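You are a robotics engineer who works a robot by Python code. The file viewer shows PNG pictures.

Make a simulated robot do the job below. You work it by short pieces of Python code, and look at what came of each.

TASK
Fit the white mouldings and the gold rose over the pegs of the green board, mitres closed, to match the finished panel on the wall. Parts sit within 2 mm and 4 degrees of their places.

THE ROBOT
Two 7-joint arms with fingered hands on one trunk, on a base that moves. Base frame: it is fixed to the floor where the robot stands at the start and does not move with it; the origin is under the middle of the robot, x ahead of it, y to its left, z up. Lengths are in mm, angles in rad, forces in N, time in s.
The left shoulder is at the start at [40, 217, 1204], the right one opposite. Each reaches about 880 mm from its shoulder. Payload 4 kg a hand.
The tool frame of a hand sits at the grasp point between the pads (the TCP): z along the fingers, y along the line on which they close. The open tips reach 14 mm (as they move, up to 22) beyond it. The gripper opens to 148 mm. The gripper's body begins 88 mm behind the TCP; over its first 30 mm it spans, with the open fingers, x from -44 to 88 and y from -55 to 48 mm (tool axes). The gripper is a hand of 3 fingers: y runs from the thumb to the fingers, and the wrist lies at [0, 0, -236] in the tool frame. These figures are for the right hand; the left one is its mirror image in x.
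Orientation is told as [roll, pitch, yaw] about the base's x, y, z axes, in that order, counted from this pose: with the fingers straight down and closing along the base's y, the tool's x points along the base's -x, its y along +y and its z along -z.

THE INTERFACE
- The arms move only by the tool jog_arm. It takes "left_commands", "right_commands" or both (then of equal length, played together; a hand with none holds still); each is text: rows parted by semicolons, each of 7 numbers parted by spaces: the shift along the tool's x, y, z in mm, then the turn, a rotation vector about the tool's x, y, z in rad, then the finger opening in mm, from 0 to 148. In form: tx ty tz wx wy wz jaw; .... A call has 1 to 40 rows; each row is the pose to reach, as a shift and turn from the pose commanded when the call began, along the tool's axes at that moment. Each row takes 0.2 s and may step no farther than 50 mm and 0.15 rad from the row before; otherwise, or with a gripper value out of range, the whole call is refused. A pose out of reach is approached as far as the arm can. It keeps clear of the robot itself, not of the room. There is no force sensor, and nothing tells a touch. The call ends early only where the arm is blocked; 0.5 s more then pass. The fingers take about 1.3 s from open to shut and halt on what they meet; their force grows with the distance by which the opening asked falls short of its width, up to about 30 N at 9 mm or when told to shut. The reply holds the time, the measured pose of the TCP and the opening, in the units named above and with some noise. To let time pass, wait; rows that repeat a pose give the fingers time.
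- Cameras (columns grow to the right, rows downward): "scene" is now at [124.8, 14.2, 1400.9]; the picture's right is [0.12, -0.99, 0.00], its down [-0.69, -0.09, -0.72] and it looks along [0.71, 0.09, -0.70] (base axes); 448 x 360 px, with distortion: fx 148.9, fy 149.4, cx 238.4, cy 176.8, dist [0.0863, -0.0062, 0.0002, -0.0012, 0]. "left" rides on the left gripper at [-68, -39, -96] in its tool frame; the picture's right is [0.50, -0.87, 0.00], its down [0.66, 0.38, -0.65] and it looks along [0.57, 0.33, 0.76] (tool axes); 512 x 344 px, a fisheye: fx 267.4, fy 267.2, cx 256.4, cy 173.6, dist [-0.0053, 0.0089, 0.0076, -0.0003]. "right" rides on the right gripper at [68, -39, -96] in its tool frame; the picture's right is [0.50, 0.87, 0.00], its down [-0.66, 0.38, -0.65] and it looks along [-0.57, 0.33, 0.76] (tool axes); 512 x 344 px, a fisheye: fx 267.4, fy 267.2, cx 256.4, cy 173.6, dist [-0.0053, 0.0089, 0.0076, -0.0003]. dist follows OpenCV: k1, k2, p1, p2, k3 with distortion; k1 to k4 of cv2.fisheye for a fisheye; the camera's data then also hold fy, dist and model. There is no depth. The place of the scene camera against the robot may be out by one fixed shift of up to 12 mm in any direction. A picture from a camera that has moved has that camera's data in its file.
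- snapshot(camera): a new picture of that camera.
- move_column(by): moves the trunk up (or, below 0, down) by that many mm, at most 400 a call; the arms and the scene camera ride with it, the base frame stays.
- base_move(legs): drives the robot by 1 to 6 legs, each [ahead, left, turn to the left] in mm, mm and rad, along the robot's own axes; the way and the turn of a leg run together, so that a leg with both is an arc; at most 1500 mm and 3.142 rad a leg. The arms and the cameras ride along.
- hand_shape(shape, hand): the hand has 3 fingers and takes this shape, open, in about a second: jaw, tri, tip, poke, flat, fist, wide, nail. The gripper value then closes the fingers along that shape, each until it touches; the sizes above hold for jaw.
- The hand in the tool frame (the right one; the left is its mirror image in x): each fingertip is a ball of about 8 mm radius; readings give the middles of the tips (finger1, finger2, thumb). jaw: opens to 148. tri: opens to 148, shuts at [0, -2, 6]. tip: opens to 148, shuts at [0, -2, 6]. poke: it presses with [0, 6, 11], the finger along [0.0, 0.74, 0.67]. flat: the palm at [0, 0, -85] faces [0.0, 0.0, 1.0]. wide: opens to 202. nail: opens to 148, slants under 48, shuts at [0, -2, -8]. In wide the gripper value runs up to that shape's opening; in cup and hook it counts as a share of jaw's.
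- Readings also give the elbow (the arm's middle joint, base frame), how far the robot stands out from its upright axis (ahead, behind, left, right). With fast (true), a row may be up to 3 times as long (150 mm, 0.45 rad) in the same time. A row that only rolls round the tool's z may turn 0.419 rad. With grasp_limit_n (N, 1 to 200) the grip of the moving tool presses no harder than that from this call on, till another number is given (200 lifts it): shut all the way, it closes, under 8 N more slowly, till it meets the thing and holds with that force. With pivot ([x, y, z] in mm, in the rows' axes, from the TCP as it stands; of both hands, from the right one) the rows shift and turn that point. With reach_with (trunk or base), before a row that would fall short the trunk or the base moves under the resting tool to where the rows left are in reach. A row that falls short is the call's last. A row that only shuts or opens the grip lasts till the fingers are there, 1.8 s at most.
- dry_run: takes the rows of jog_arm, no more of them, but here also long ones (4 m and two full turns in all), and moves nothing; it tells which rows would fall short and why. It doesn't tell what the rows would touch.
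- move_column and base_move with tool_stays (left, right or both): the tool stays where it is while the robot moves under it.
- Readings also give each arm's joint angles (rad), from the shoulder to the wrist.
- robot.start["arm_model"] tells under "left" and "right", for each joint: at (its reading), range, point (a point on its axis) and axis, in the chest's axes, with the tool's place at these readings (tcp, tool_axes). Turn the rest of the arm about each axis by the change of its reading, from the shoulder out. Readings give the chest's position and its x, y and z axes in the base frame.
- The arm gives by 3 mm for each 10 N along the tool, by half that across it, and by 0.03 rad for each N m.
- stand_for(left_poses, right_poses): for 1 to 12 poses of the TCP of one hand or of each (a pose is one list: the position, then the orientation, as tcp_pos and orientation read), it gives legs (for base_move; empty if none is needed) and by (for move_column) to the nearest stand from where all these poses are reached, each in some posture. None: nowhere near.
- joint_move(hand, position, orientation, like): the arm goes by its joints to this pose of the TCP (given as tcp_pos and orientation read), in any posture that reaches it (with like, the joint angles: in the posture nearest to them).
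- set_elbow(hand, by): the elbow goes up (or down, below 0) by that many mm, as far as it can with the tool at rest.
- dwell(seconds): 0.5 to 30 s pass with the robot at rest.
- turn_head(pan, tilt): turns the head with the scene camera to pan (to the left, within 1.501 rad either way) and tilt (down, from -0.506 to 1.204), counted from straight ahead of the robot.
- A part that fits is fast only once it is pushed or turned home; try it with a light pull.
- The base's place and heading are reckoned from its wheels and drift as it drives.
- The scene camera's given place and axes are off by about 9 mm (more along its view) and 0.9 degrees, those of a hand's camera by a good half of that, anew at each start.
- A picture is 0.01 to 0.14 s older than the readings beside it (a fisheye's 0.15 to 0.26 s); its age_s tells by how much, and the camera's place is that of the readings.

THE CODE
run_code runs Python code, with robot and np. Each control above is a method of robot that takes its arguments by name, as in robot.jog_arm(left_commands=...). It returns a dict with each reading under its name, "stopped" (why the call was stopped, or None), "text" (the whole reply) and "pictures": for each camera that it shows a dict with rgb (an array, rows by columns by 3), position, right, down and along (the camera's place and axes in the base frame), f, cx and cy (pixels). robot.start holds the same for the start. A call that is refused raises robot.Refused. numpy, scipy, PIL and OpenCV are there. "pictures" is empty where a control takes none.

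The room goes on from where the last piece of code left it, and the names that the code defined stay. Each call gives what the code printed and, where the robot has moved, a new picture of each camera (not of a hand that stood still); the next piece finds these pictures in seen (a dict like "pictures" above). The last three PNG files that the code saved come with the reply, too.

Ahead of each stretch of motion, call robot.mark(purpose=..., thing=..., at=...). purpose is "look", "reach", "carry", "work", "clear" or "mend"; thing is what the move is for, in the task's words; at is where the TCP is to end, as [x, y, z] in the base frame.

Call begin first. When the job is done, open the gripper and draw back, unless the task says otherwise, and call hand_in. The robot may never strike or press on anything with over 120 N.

Request:
begin()

```text
The code runs in /workdir/runs/start0.
time_s: 0.0
left_tcp_pos: [348.1, 290.2, 1047.3]
left_orientation: [-0.001, 0.003, 0.0]
left_width: 147.8
left_shape: jaw
left_fingertips: [[-71.6, 40.5, 6.2], [70.8, 40.8, 7.0], [0.3, -82.3, 5.2]]
left_joint angles: [1.524, 1.107, -1.183, 2.32, -2.206, 2.321, -1.187]
left_elbow: [229.5, 532.1, 1208.1]
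right_tcp_pos: [381.1, -32.2, 1107.5]
right_orientation: [0.001, 0.002, 0.001]
right_width: 147.8
right_shape: jaw
right_fingertips: [[71.6, 40.8, 5.7], [-70.7, 42.1, 5.3], [0.4, -82.4, 6.1]]
right_joint angles: [1.751, 0.321, -1.302, 1.988, -2.087, 2.248, 2.485]
right_elbow: [391.2, -302.8, 1275.3]
trunk travel left (down, up): [-375.0, 131.0]
robot x, y, heading: [1.5, 1.1, 0.0]
stands out: [465.0, 276.0, 602.0, 366.0]
chest position: [5.1, 0.7, 1203.4]
chest axes: [[1.0, 0.0, -0.0041], [0.0, 1.0, -0.0013], [0.0041, 0.0013, 1.0]]
head pan, tilt: [0.124, 0.77]
at 0 s; pictures: scene, right, left
```

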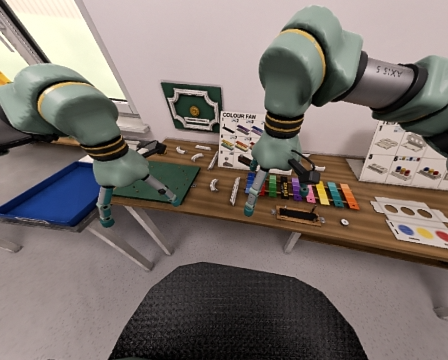

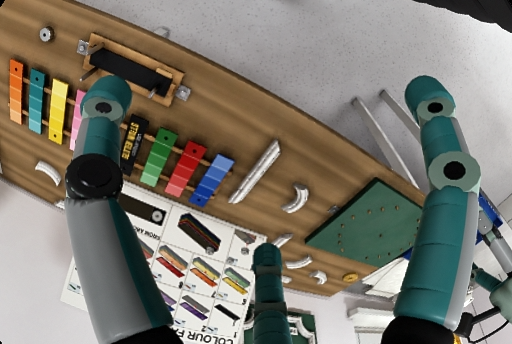

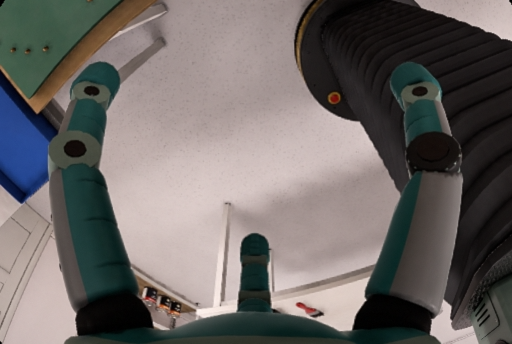

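```python
import numpy as np, cv2, pprint
from PIL import Image
st=robot.start
print(st.keys())
for k,v in st.items():
    if k not in('pictures','text'): print(k, v)
for c,p in st['pictures'].items():
    print(c,{k:(v if k!='rgb' else v.shape) for k,v in p.items()})
def save(img,name,s=3,box=None):
    if box: img=img[box[1]:box[3],box[0]:box[2]]
    im=cv2.resize(np.ascontiguousarray(img),None,fx=s,fy=s,interpolation=cv2.INTER_CUBIC)
    Image.fromarray(im).save(name)
save(st['pictures']['scene']['rgb'],'a.png',3)
save(st['pictures']['scene']['rgb'],'b.png',7,(90,70,290,220))
save(st['pictures']['right']['rgb'],'c.png',3)
```

```text
dict_keys(['stopped', 'text', 'time_s', 'left_tcp_pos', 'left_orientation', 'left_width', 'left_shape', 'left_fingertips', 'left_joint angles', 'left_elbow', 'right_tcp_pos', 'right_orientation', 'right_width', 'right_shape', 'right_fingertips', 'right_joint angles', 'right_elbow', 'trunk travel left (down, up)', 'robot x, y, heading', 'stands out', 'chest position', 'chest axes', 'head pan, tilt', 'pictures', 'arm_model'])
stopped None
time_s 0.0
left_tcp_pos [348.1, 290.2, 1047.3]
left_orientation [-0.001, 0.003, 0.0]
left_width 147.8
left_shape jaw
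left_fingertips [[-71.6, 40.5, 6.2], [70.8, 40.8, 7.0], [0.3, -82.3, 5.2]]
left_joint angles [1.524, 1.107, -1.183, 2.32, -2.206, 2.321, -1.187]
left_elbow [229.5, 532.1, 1208.1]
right_tcp_pos [381.1, -32.2, 1107.5]
right_orientation [0.001, 0.002, 0.001]
right_width 147.8
right_shape jaw
right_fingertips [[71.6, 40.8, 5.7], [-70.7, 42.1, 5.3], [0.4, -82.4, 6.1]]
right_joint angles [1.751, 0.321, -1.302, 1.988, -2.087, 2.248, 2.485]
right_elbow [391.2, -302.8, 1275.3]
trunk travel left (down, up) [-375.0, 131.0]
robot x, y, heading [1.5, 1.1, 0.0]
stands out [465.0, 276.0, 602.0, 366.0]
chest position [5.1, 0.7, 1203.4]
chest axes [[1.0, 0.0, -0.0041], [0.0, 1.0, -0.0013], [0.0041, 0.0013, 1.0]]
head pan, tilt [0.124, 0.77]
arm_model {'left': {'at': [1.52297, 1.10654, -1.18368, 2.31989, -2.20522, 2.32111, -1.18752], 'range': [[-1.15192, 2.96706], [-0.40143, 2.56563], [-2.56563, 2.56563], [0.03491, 2.51327], [-2.86234, 2.86234], [-2.86234, 2.86234], [-3.00197, 3.00197]], 'point': [[35.1, 144.9, 1.2], [35.1, 215.0, 1.2], [84.1, 313.0, -0.8], [223.9, 529.1, 4.7], [278.8, 459.2, 34.6], [338.0, 286.7, 84.0], [338.4, 286.8, 29.0]], 'axis': [[0.0, -1.0, -0.0013], [0.0438, -0.0013, 0.999], [-0.4474, -0.8942, 0.0185], [0.2967, -0.1679, -0.9401], [-0.3132, 0.9129, -0.2618], [0.3202, 0.8023, 0.5038], [-0.0072, -0.0016, 1.0]], 'slides': [False, False, False, False, False, False, False], 'tcp': [339.7, 287.1, -151.7], 'tool_axes': [[-1.0, -0.0001, -0.0072], [-0.0001, 1.0, 0.0016], [0.0072, 0.0016, -1.0]]}, 'right': {'at': [1.74969, 0.32201, -1.30236, 1.9881, -2.08706, 2.24816, 2.48535], 'range': [[-1.15192, 2.96706], [-0.40143, 2.56563], [-2.56563, 2.56563], [0.03491, 2.51327], [-2.86234, 2.86234], [-2.86234, 2.86234], [-3.00197, 3.00197]], 'point': [[35.1, -147.9, 0.8], [35.1, -218.1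, 0.7], [137.3, -252.8, 19.6], [383.4, -306.2, 73.1], [398.9, -218.1, 101.3], [371.0, -36.0, 143.0], [371.3, -35.9, 88.0]], 'axis': [[0.0, -1.0, -0.0013], [0.182, 0.0012, -0.9833], [0.9328, -0.3166, 0.1722], [-0.258, -0.2528, 0.9325], [-0.1479, 0.9641, 0.2204], [-0.6827, 0.5292, -0.5038], [0.0067, 0.0017, -1.0]], 'slides': [False, False, False, False, False, False, False], 'tcp': [372.5, -35.6, -92.7], 'tool_axes': [[-1.0, 0.0001, -0.0067], [0.0001, 1.0, 0.0017], [0.0067, 0.0017, -1.0]]}}
scene {'position': array([ 124.8,   14.2, 1400.9]), 'right': array([ 1.244e-01, -9.922e-01,  7.000e-04]), 'down': array([-0.6929, -0.0874, -0.7157]), 'along': array([ 0.7102,  0.0885, -0.6984]), 'f': 148.9, 'cx': 238.4, 'cy': 176.8, 'fy': 149.4, 'dist': array([ 0.0863, -0.0062,  0.0002, -0.0012,  0.    ]), 'model': 'radial', 'age_s': 0.121, 'rgb': (360, 448, 3)}
right {'position': array([ 312.8,  -72.1, 1204.5]), 'right': array([-0.4996,  0.8662, -0.0021]), 'down': array([0.6559, 0.38  , 0.6522]), 'along': array([ 0.5657,  0.3246, -0.758 ]), 'f': 267.4, 'cx': 256.4, 'cy': 173.6, 'fy': 267.2, 'dist': array([-0.0053,  0.0089,  0.0076, -0.0003]), 'model': 'fisheye', 'age_s': 0.261, 'rgb': (344, 512, 3)}
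left {'position': array([ 415.6,  249.7, 1144. ]), 'right': array([-0.5009, -0.8655,  0.0027]), 'down': array([-0.654 ,  0.3806,  0.6538]), 'along': array([-0.567 ,  0.3258, -0.7566]), 'f': 267.4, 'cx': 256.4, 'cy': 173.6, 'fy': 267.2, 'dist': array([-0.0053,  0.0089,  0.0076, -0.0003]), 'model': 'fisheye', 'age_s': 0.231, 'rgb': (344, 512, 3)}
at 0 s; pictures: a.png, b.png, c.png
```

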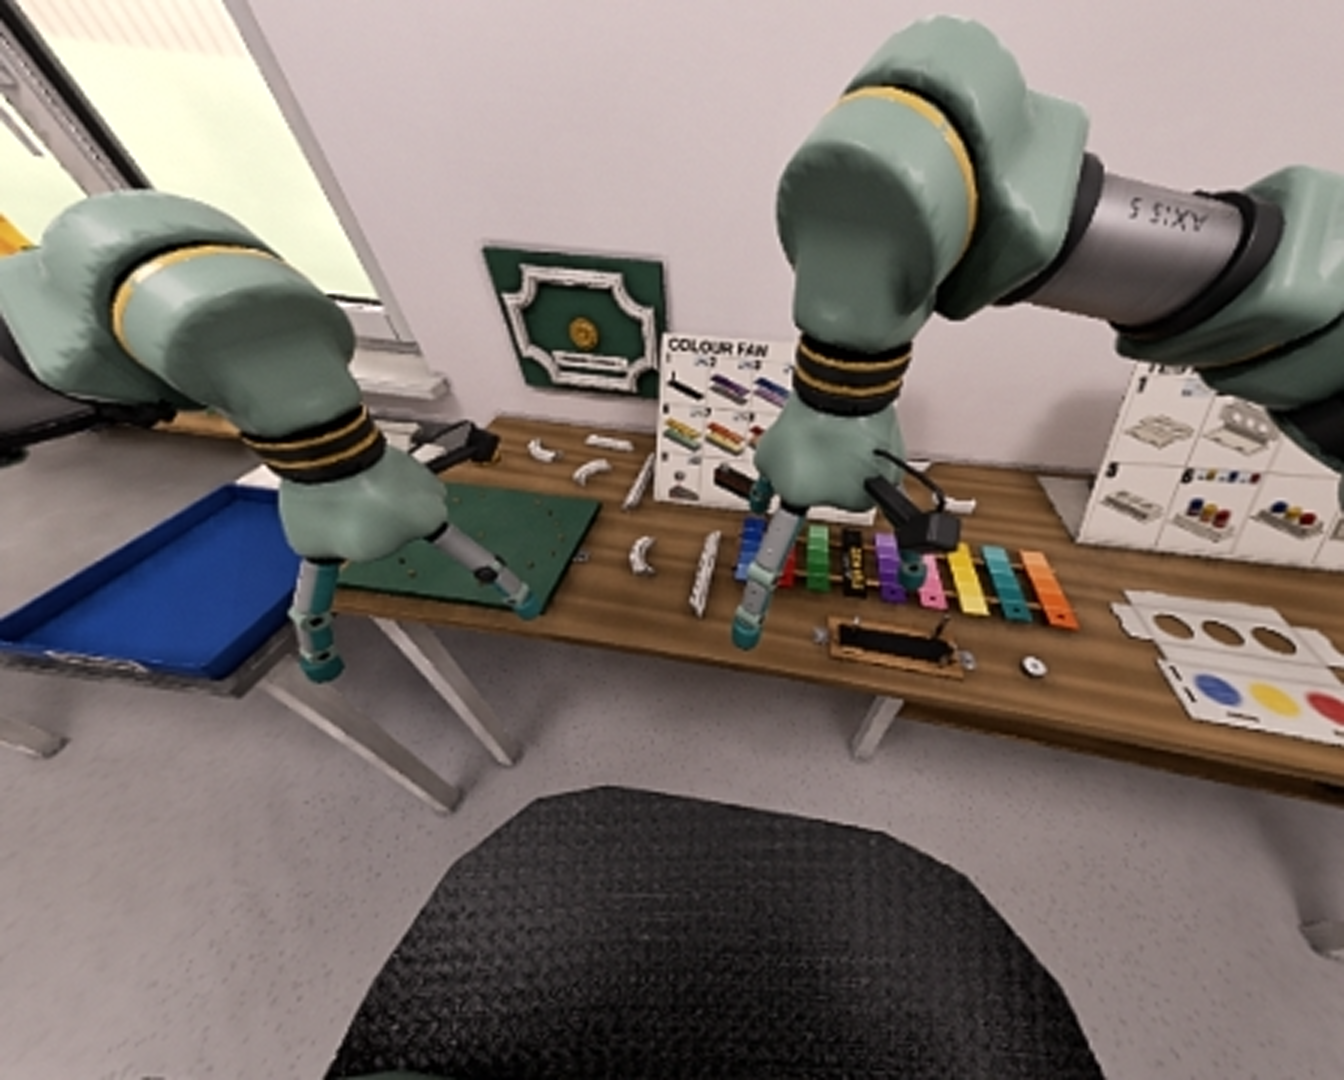

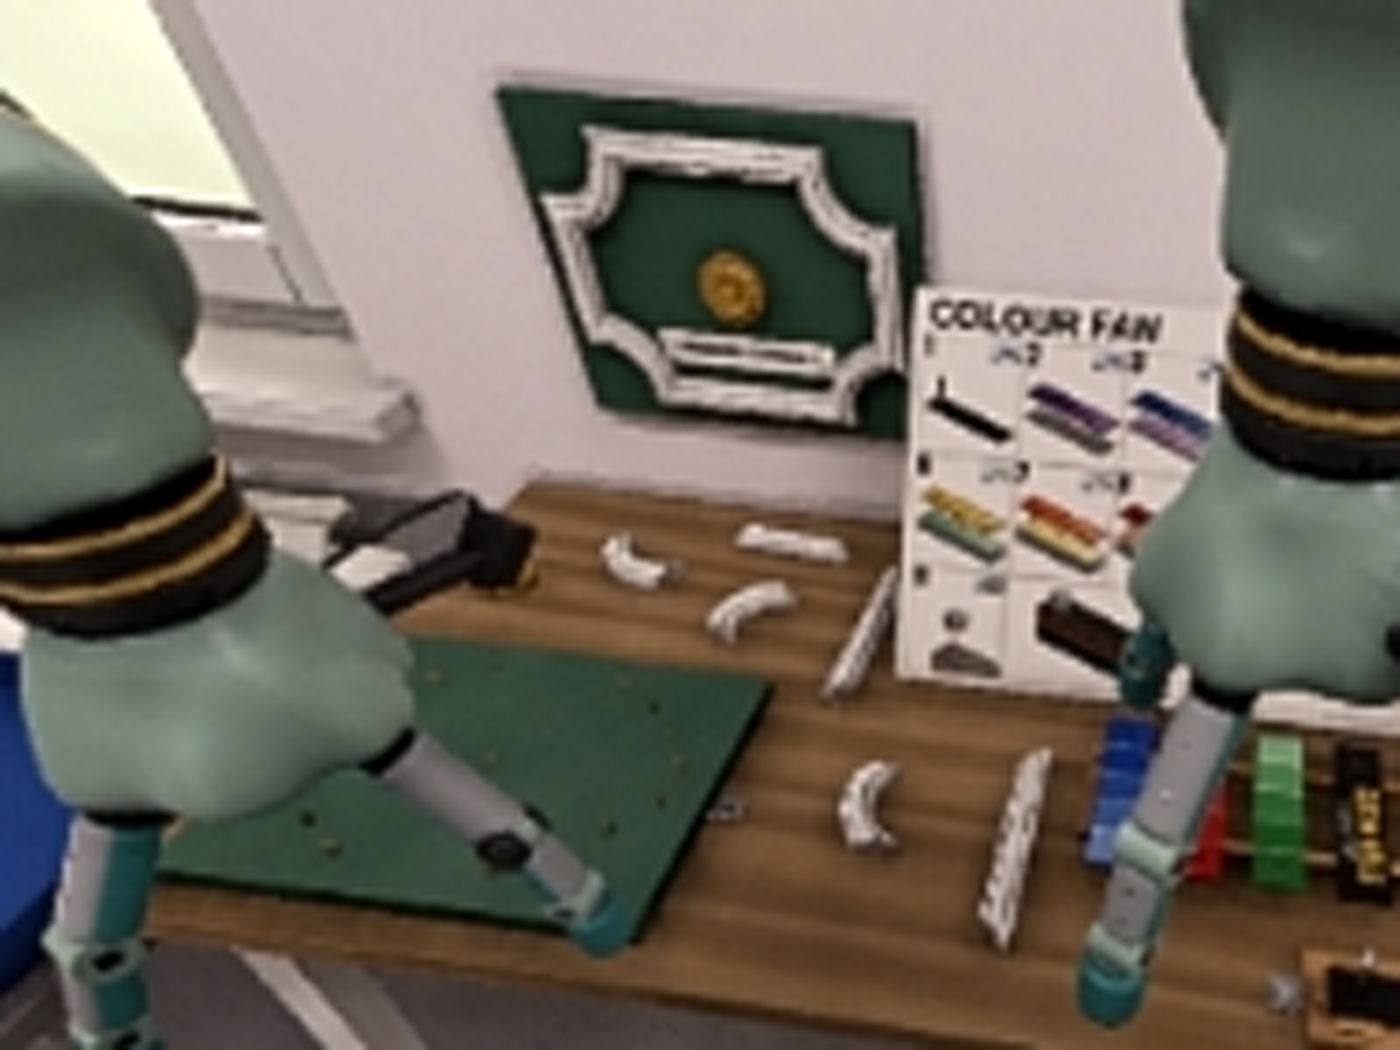

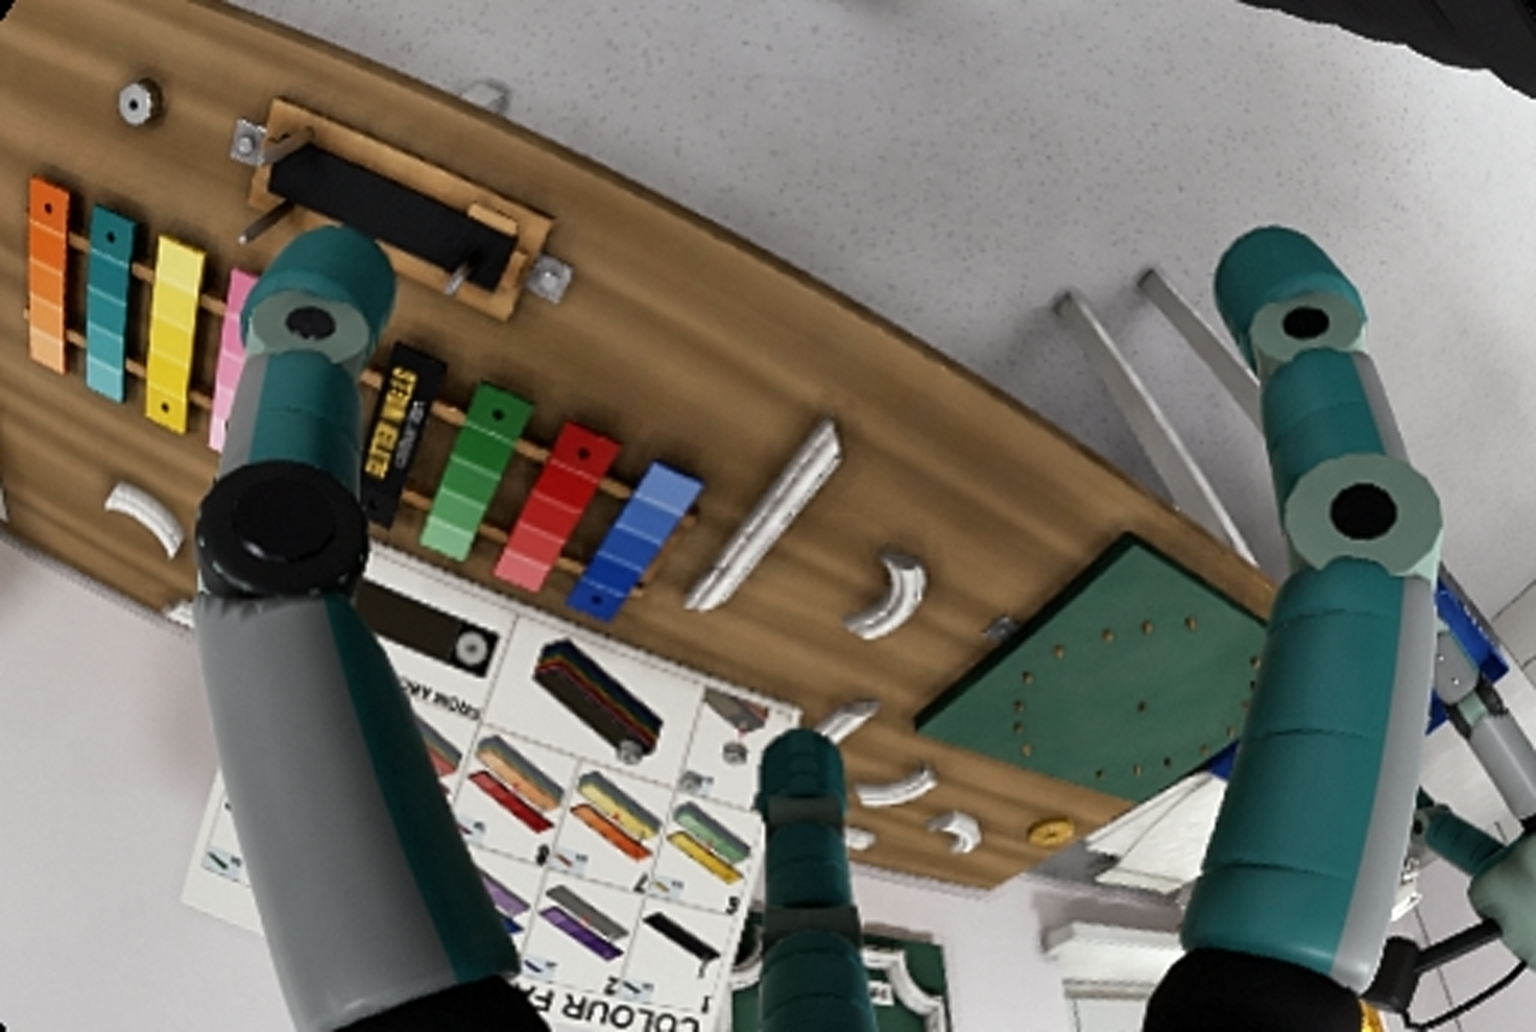

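```python
from scipy.spatial.transform import Rotation as Rot
from scipy.optimize import least_squares
def camR(p): return np.array([p['right'],p['down'],p['along']],float).T
def Kof(p): return np.array([[p['f'],0,p['cx']],[0,p['fy'],p['cy']],[0,0,1.]])
def rayc(p,uv):
    uv=np.atleast_2d(np.array(uv,float))
    if p['model']=='fisheye':
        m=np.c_[(uv[:,0]-p['cx'])/p['f'],(uv[:,1]-p['cy'])/p['fy']]
        td=np.linalg.norm(m,axis=1); t=td.copy(); k=p['dist']
        for i in range(20):
            t=td/(1+k[0]*t**2+k[1]*t**4+k[2]*t**6+k[3]*t**8)
        d=np.c_[m/np.maximum(td,1e-9)[:,None]*np.sin(t)[:,None],np.cos(t)]
    else:
        m=cv2.undistortPointsIter(uv[:,None,:],Kof(p),np.array(p['dist'],float),None,None,(3,200,1e-10))[:,0]
        d=np.c_[m,np.ones(len(m))]; d/=np.linalg.norm(d,axis=1)[:,None]
    return d
def ray(p,uv): return rayc(p,uv)@camR(p).T
def projc(p,c):
    if p['model']=='fisheye':
        r=np.linalg.norm(c[:,:2],axis=1); t=np.arctan2(r,c[:,2]); k=p['dist']
        td=t*(1+k[0]*t**2+k[1]*t**4+k[2]*t**6+k[3]*t**8)
        m=c[:,:2]*(td/np.maximum(r,1e-9))[:,None]
    else:
        x=c[:,0]/c[:,2]; y=c[:,1]/c[:,2]; r2=x*x+y*y; k1,k2,p1,p2,k3=p['dist']
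        f=1+k1*r2+k2*r2**2+k3*r2**3
        m=np.c_[x*f+2*p1*x*y+p2*(r2+2*x*x), y*f+p1*(r2+2*y*y)+2*p2*x*y]
    return np.c_[m[:,0]*p['f']+p['cx'],m[:,1]*p['fy']+p['cy']]
def proj(p,X):
    X=np.atleast_2d(np.array(X,float)); return projc(p,(X-p['position'])@camR(p))
def onz(p,uv,z):
    d=ray(p,uv); t=(z-p['position'][2])/d[:,2]; return p['position']+d*t[:,None]
def tri(obs):
    A=np.zeros((3,3)); b=np.zeros(3)
    for p,uv in obs:
        d=ray(p,uv)[0]; M=np.eye(3)-np.outer(d,d); A+=M; b+=M@p['position']
    X=np.linalg.solve(A,b)
    return X,[np.round(proj(p,X)[0]-uv,1) for p,uv in obs]
def ortho(p,z,x0,x1,y0,y1,s=1.0,grid=50,img=None):
    # top view: up=+x, left=+y
    xs=np.arange(x1,x0,-1/s); ys=np.arange(y1,y0,-1/s)
    XX,YY=np.meshgrid(xs,ys,indexing='ij')
    P=np.c_[XX.ravel(),YY.ravel(),np.full(XX.size,z)]
    uv=proj(p,P).astype(np.float32)
    bad=((P-p['position'])@p['along'])<0
    uv[bad]=-10
    im=cv2.remap(p['rgb'] if img is None else img,uv[:,0].reshape(XX.shape),uv[:,1].reshape(XX.shape),cv2.INTER_CUBIC)
    if grid:
        for x in np.arange(np.ceil(x0/grid)*grid,x1,grid):
            r=int(round((x1-x)*s)); cv2.line(im,(0,r),(12,r),(255,255,0),1); cv2.putText(im,str(int(x)),(14,r+4),0,0.4,(255,255,0),1)
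            for y in np.arange(np.ceil(y0/grid)*grid,y1,grid):
                c=int(round((y1-y)*s)); cv2.drawMarker(im,(c,r),(0,255,255),cv2.MARKER_CROSS,5,1)
        for y in np.arange(np.ceil(y0/grid)*grid,y1,grid):
            c=int(round((y1-y)*s)); cv2.line(im,(c,0),(c,12),(255,255,0),1); cv2.putText(im,str(int(y)),(c-12,24),0,0.4,(255,255,0),1)
    return im
def put(im,n): Image.fromarray(im).save(n)
S0=st['pictures']['scene']; R0=st['pictures']['right']; L0=st['pictures']['left']
def u3(x,y): return np.array([(x+.5)/3-.5,(y+.5)/3-.5])
def u7(x,y): return np.array([(x+.5)/7-.5+90,(y+.5)/7-.5+70])
for n,a,b in [('knob',u3(1033,665),u3(137,103)),('boardFR',u7(773,680),u3(917,722)),('boardNR',u7(636,938),u3(1130,535)),('long near',u7(1003,948),u3(830,422)),('long far',u7(1045,748),u3(688,606)),('orange',u3(1076,626),u3(33,177))]:
    print(n,tri([(S0,a),(R0,b)]))
```

```text
knob (array([ 536.55597868, -405.5983159 ,  773.74962441]), [array([-1. ,  0.5]), array([-2.2,  0.5])])
boardFR (array([745.19507215, 316.1812015 , 825.23449353]), [array([-0. ,  2.4]), array([-1.5,  5.2])])
boardNR (array([499.80895243, 331.26323487, 811.33498568]), [array([0.4, 2.1]), array([-0.3,  4.7])])
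long near (array([522.16366102,  88.0132445 , 818.47874952]), [array([0.3, 0.9]), array([0.1, 2.5])])
long far (array([704.92115461,  83.79761903, 822.4355241 ]), [array([0. , 1.5]), array([-0.9,  3.6])])
orange (array([ 627.29359929, -506.33297341,  762.8264936 ]), [array([-0.5,  0.4]), array([-1.1,  0.6])])
at 0 s; pictures: none, as the robot has not moved
```

```python
put(ortho(S0,790,400,1150,-700,900,0.9,100),'a.png')
put(ortho(R0,790,400,1150,-700,900,0.9,100),'b.png')
save(L0['rgb'],'c.png',3)
```

```text
at 0 s; pictures: a.png, b.png, c.png
```

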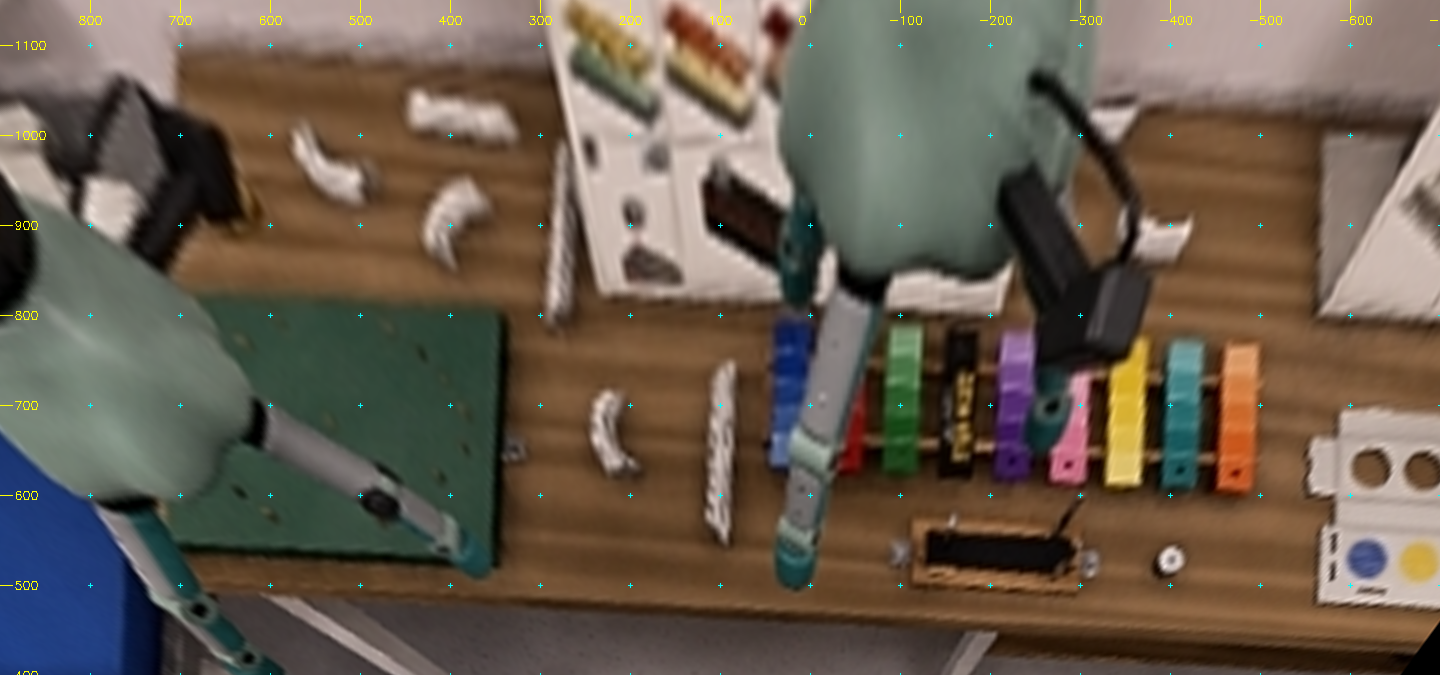

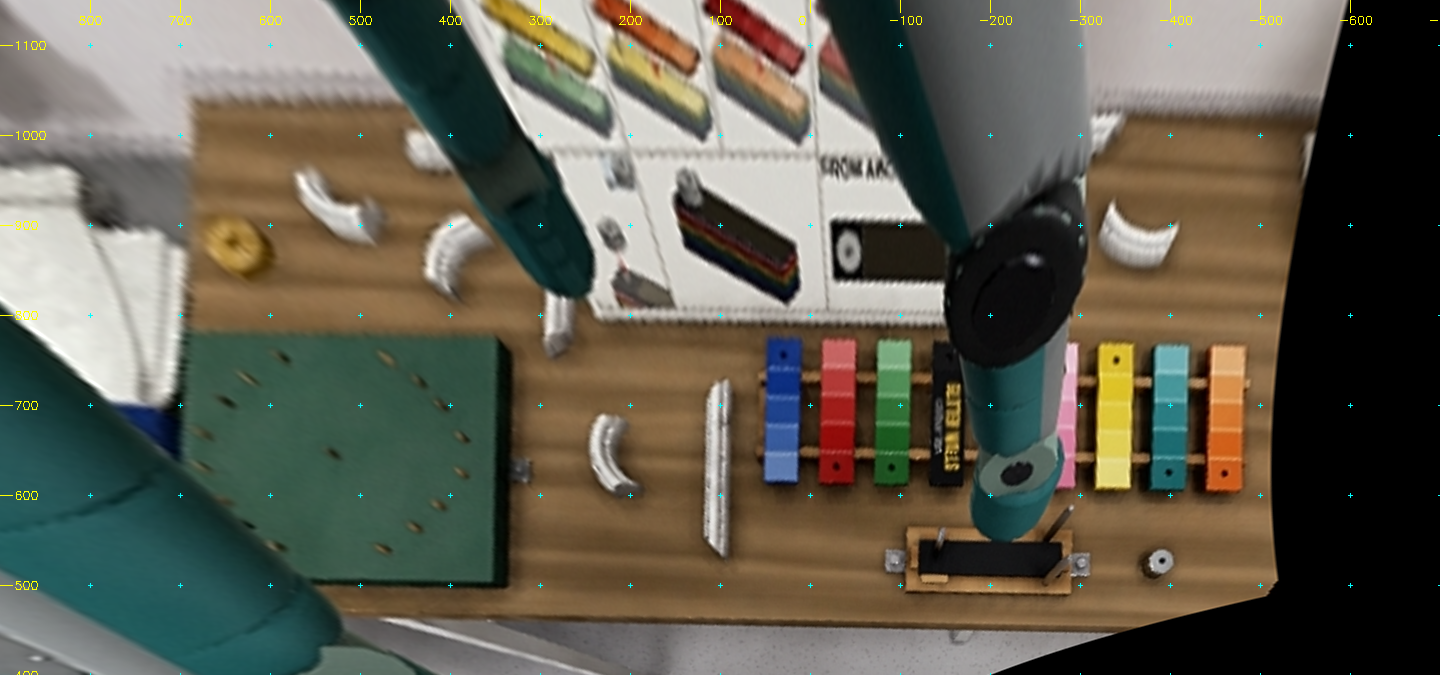

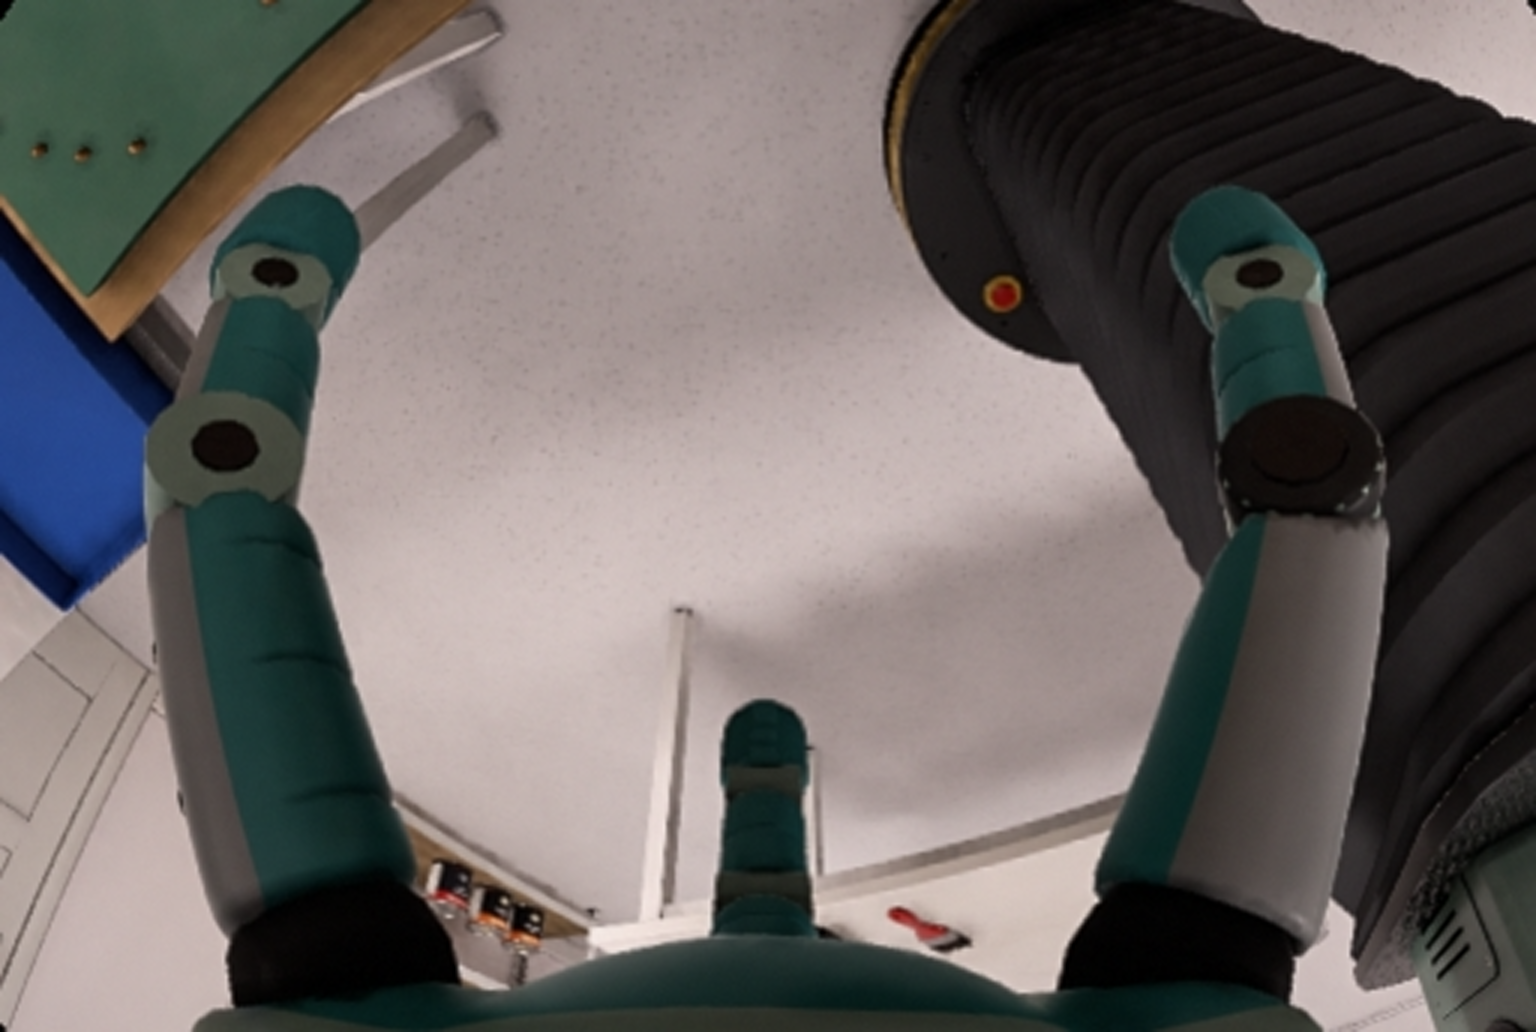

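```python
for n,uv in [('leg1',(510,762)),('leg2',(865,755)),('trolley leg',(450,808)),('trolley leg2',(55,750)),('leg3',(1320,935))]:
    print(n,onz(S0,u3(*uv),0).round())
for n,uv in [('trolley corner',(238,693)),('tray corner',(5,645)),('tray far',(228,487))]:
    print(n,onz(S0,u3(*uv),750).round(),onz(S0,u3(*uv),800).round())
for uv in [(890,150),(905,60),(940,290),(1000,345),(1070,362)]:
    print('base rim',onz(L0,u3(*uv),100).round(),onz(L0,u3(*uv),200).round())
for uv in [(610,787),(540,800),(885,832),(455,865),(965,875)]:
    print('body',[onz(S0,u3(*uv),z).round()[0] for z in (700,900,1100)])
for P in [[1000,390,800,0,0,0],[1000,390,800,0,-0.3,0],[915,525,800,0,0,0],[645,532,800,0,0,0]]:
    print(P,robot.stand_for(left_poses=[P]))
print(robot.stand_for(right_poses=[[1010,-310,800,0,0,0]]))
```

```text
leg1 [[539. 660.   0.]]
leg2 [[ 680. -355.    0.]]
trolley leg [[420. 763.   0.]]
trolley leg2 [[ 478. 1876.    0.]]
leg3 [[  473. -1267.     0.]]
trolley corner [[374. 734. 750.]] [[355. 678. 800.]]
tray corner [[ 418. 1110.  750.]] [[ 395. 1025.  800.]]
tray far [[ 791. 1140.  750.]] [[ 740. 1053.  800.]]
base rim [[110. 243. 100.]] [[139. 244. 200.]]
base rim [[210. 170. 100.]] [[230. 178. 200.]]
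base rim [[-110.  271.  100.]] [[-60. 269. 200.]]
base rim [[-236.  225.  100.]] [[-174.  227.  200.]]
base rim [[-317.  133.  100.]] [[-247.  145.  200.]]
body [array([316., 186., 700.]), array([261., 137., 900.]), array([ 207.,   88., 1100.])]
body [array([292., 275., 700.]), array([244., 201., 900.]), array([ 196.,  126., 1100.])]
body [array([ 313., -184.,  700.]), array([ 259., -127.,  900.]), array([ 205.,  -71., 1100.])]
body [array([217., 348., 700.]), array([191., 253., 900.]), array([ 165.,  158., 1100.])]
body [array([ 284., -272.,  700.]), array([ 239., -190.,  900.]), array([ 193., -108., 1100.])]
[1000, 390, 800, 0, 0, 0] {'stopped': None, 'text': 'legs: [[300.0, 300.0, 0.0], [0.0, 0.0, -1.571]]\nby: -200.0', 'legs': [[300.0, 300.0, 0.0], [0.0, 0.0, -1.571]], 'by': -200.0, 'pictures': {}}
[1000, 390, 800, 0, -0.3, 0] {'stopped': None, 'text': 'legs: [[225.0, 225.0, 0.0], [0.0, 0.0, -1.047]]\nby: -200.0', 'legs': [[225.0, 225.0, 0.0], [0.0, 0.0, -1.047]], 'by': -200.0, 'pictures': {}}
[915, 525, 800, 0, 0, 0] {'stopped': None, 'text': 'legs: [[300.0, 300.0, 0.0], [0.0, 0.0, -0.262]]\nby: -300.0', 'legs': [[300.0, 300.0, 0.0], [0.0, 0.0, -0.262]], 'by': -300.0, 'pictures': {}}
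[645, 532, 800, 0, 0, 0] {'stopped': None, 'text': 'legs: [[150.0, 150.0, 0.0]]\nby: 0.0', 'legs': [[150.0, 150.0, 0.0]], 'by': 0.0, 'pictures': {}}
{'stopped': None, 'text': 'legs: [[225.0, -225.0, 0.0], [0.0, 0.0, 1.047]]\nby: -200.0', 'legs': [[225.0, -225.0, 0.0], [0.0, 0.0, 1.047]], 'by': -200.0, 'pictures': {}}
at 0 s; pictures: scene
```

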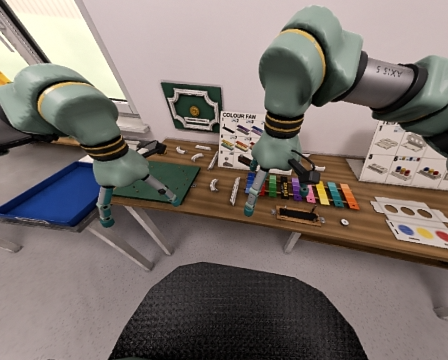

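```python
def axdist(p,uv):
    d=ray(p,uv)[0]; o=p['position']; t=-(o[:2]@d[:2])/(d[:2]@d[:2]); X=o+t*d; return X.round(),np.hypot(*X[:2]).round()
for uv in [(965,100),(1000,200),(1085,365),(1150,480),(1200,580),(1340,900),(1250,20),(1400,75),(1530,120)]:
    print(uv,axdist(L0,u3(*uv)))
for uv in [(1240,0),(1400,50),(1530,95)]:
    print('R',uv,axdist(R0,u3(*uv)))
AM=st['arm_model']
def fk(hand,q,full=False):
    m=AM[hand]; R=np.eye(3); t=np.zeros(3); pts=[]
    for i in range(7):
        a=np.array(m['axis'][i]); a/=np.linalg.norm(a); p=np.array(m['point'][i])
        pts.append(R@p+t)
        Ri=Rot.from_rotvec(a*(q[i]-m['at'][i])).as_matrix()
        t=R@(p-Ri@p)+t; R=R@Ri
    P=R@np.array(m['tcp'])+t; Rt=R@np.array(m['tool_axes']).T
    return (P,Rt,np.array(pts)) if full else (P,Rt)
RD=np.diag([-1.,1,-1])
def o2R(o): return Rot.from_euler('xyz',o).as_matrix()@RD
def R2o(R): return Rot.from_matrix(R@RD).as_euler('xyz')
for h in('left','right'):
    P,R,pts=fk(h,AM[h]['at'],True); print(pts.round())
    rng=np.array(AM[h]['range'])
    best=max((np.linalg.norm(fk(h,np.r_[AM[h]['at'][:3],a,AM[h]['at'][4:]],True)[2][5]-pts[1]),a) for a in np.linspace(0.035,2.5,50)); print(best)
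```

```text
(965, 100) (array([ -25.,   57., -454.]), np.float64(62.0))
(1000, 200) (array([-34., 135.,  71.]), np.float64(139.0))
(1085, 365) (array([-31., 168., 522.]), np.float64(171.0))
(1150, 480) (array([-30., 170., 695.]), np.float64(173.0))
(1200, 580) (array([-30., 173., 803.]), np.float64(175.0))
(1340, 900) (array([ -30.,  172., 1039.]), np.float64(174.0))
(1250, 20) (array([ 194., -117.,  453.]), np.float64(227.0))
(1400, 75) (array([ 189., -117.,  664.]), np.float64(222.0))
(1530, 120) (array([ 194., -117.,  790.]), np.float64(227.0))
R (1240, 0) (array([196., 119., 827.]), np.float64(230.0))
R (1400, 50) (array([200., 119., 952.]), np.float64(232.0))
R (1530, 95) (array([ 199.,  119., 1016.]), np.float64(231.0))
[[ 35. 145.   1.]
 [ 35. 215.   1.]
 [ 84. 313.  -1.]
 [224. 529.   5.]
 [279. 459.  35.]
 [338. 287.  84.]
 [338. 287.  29.]]
(np.float64(645.8921190022796), np.float64(0.18591836734693878))
[[  35. -148.    1.]
 [  35. -218.    1.]
 [ 137. -253.   20.]
 [ 383. -306.   73.]
 [ 399. -218.  101.]
 [ 371.  -36.  143.]
 [ 371.  -36.   88.]]
(np.float64(645.86080352828), np.float64(0.18591836734693878))
at 0 s; pictures: none, as the robot has not moved
```

```python
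save(S0['rgb'],'a.png',7,(200,90,400,240))
save(R0['rgb'],'b.png',5,(0,130,300,344))
save(R0['rgb'],'c.png',6,(240,160,480,344))
for n,a,b in [('poster BL',u7(897,677),u3(803,706))]:
    print(n,tri([(S0,a),(R0,b)]))
d=ray(S0,u7(917,287))[0]
for x in (800,850,900,950): print(S0['position']+d*(x-S0['position'][0])/d[0])
```

```text
poster BL (array([771.81691718, 218.88715487, 820.96360363]), [array([-0.1,  1.8]), array([-1.4,  4.1])])
[ 800.          178.75787981 1139.20429924]
[ 850.          190.94374176 1119.82517448]
[ 900.          203.12960372 1100.44604972]
[ 950.          215.31546567 1081.06692496]
at 0 s; pictures: a.png, b.png, c.png
```

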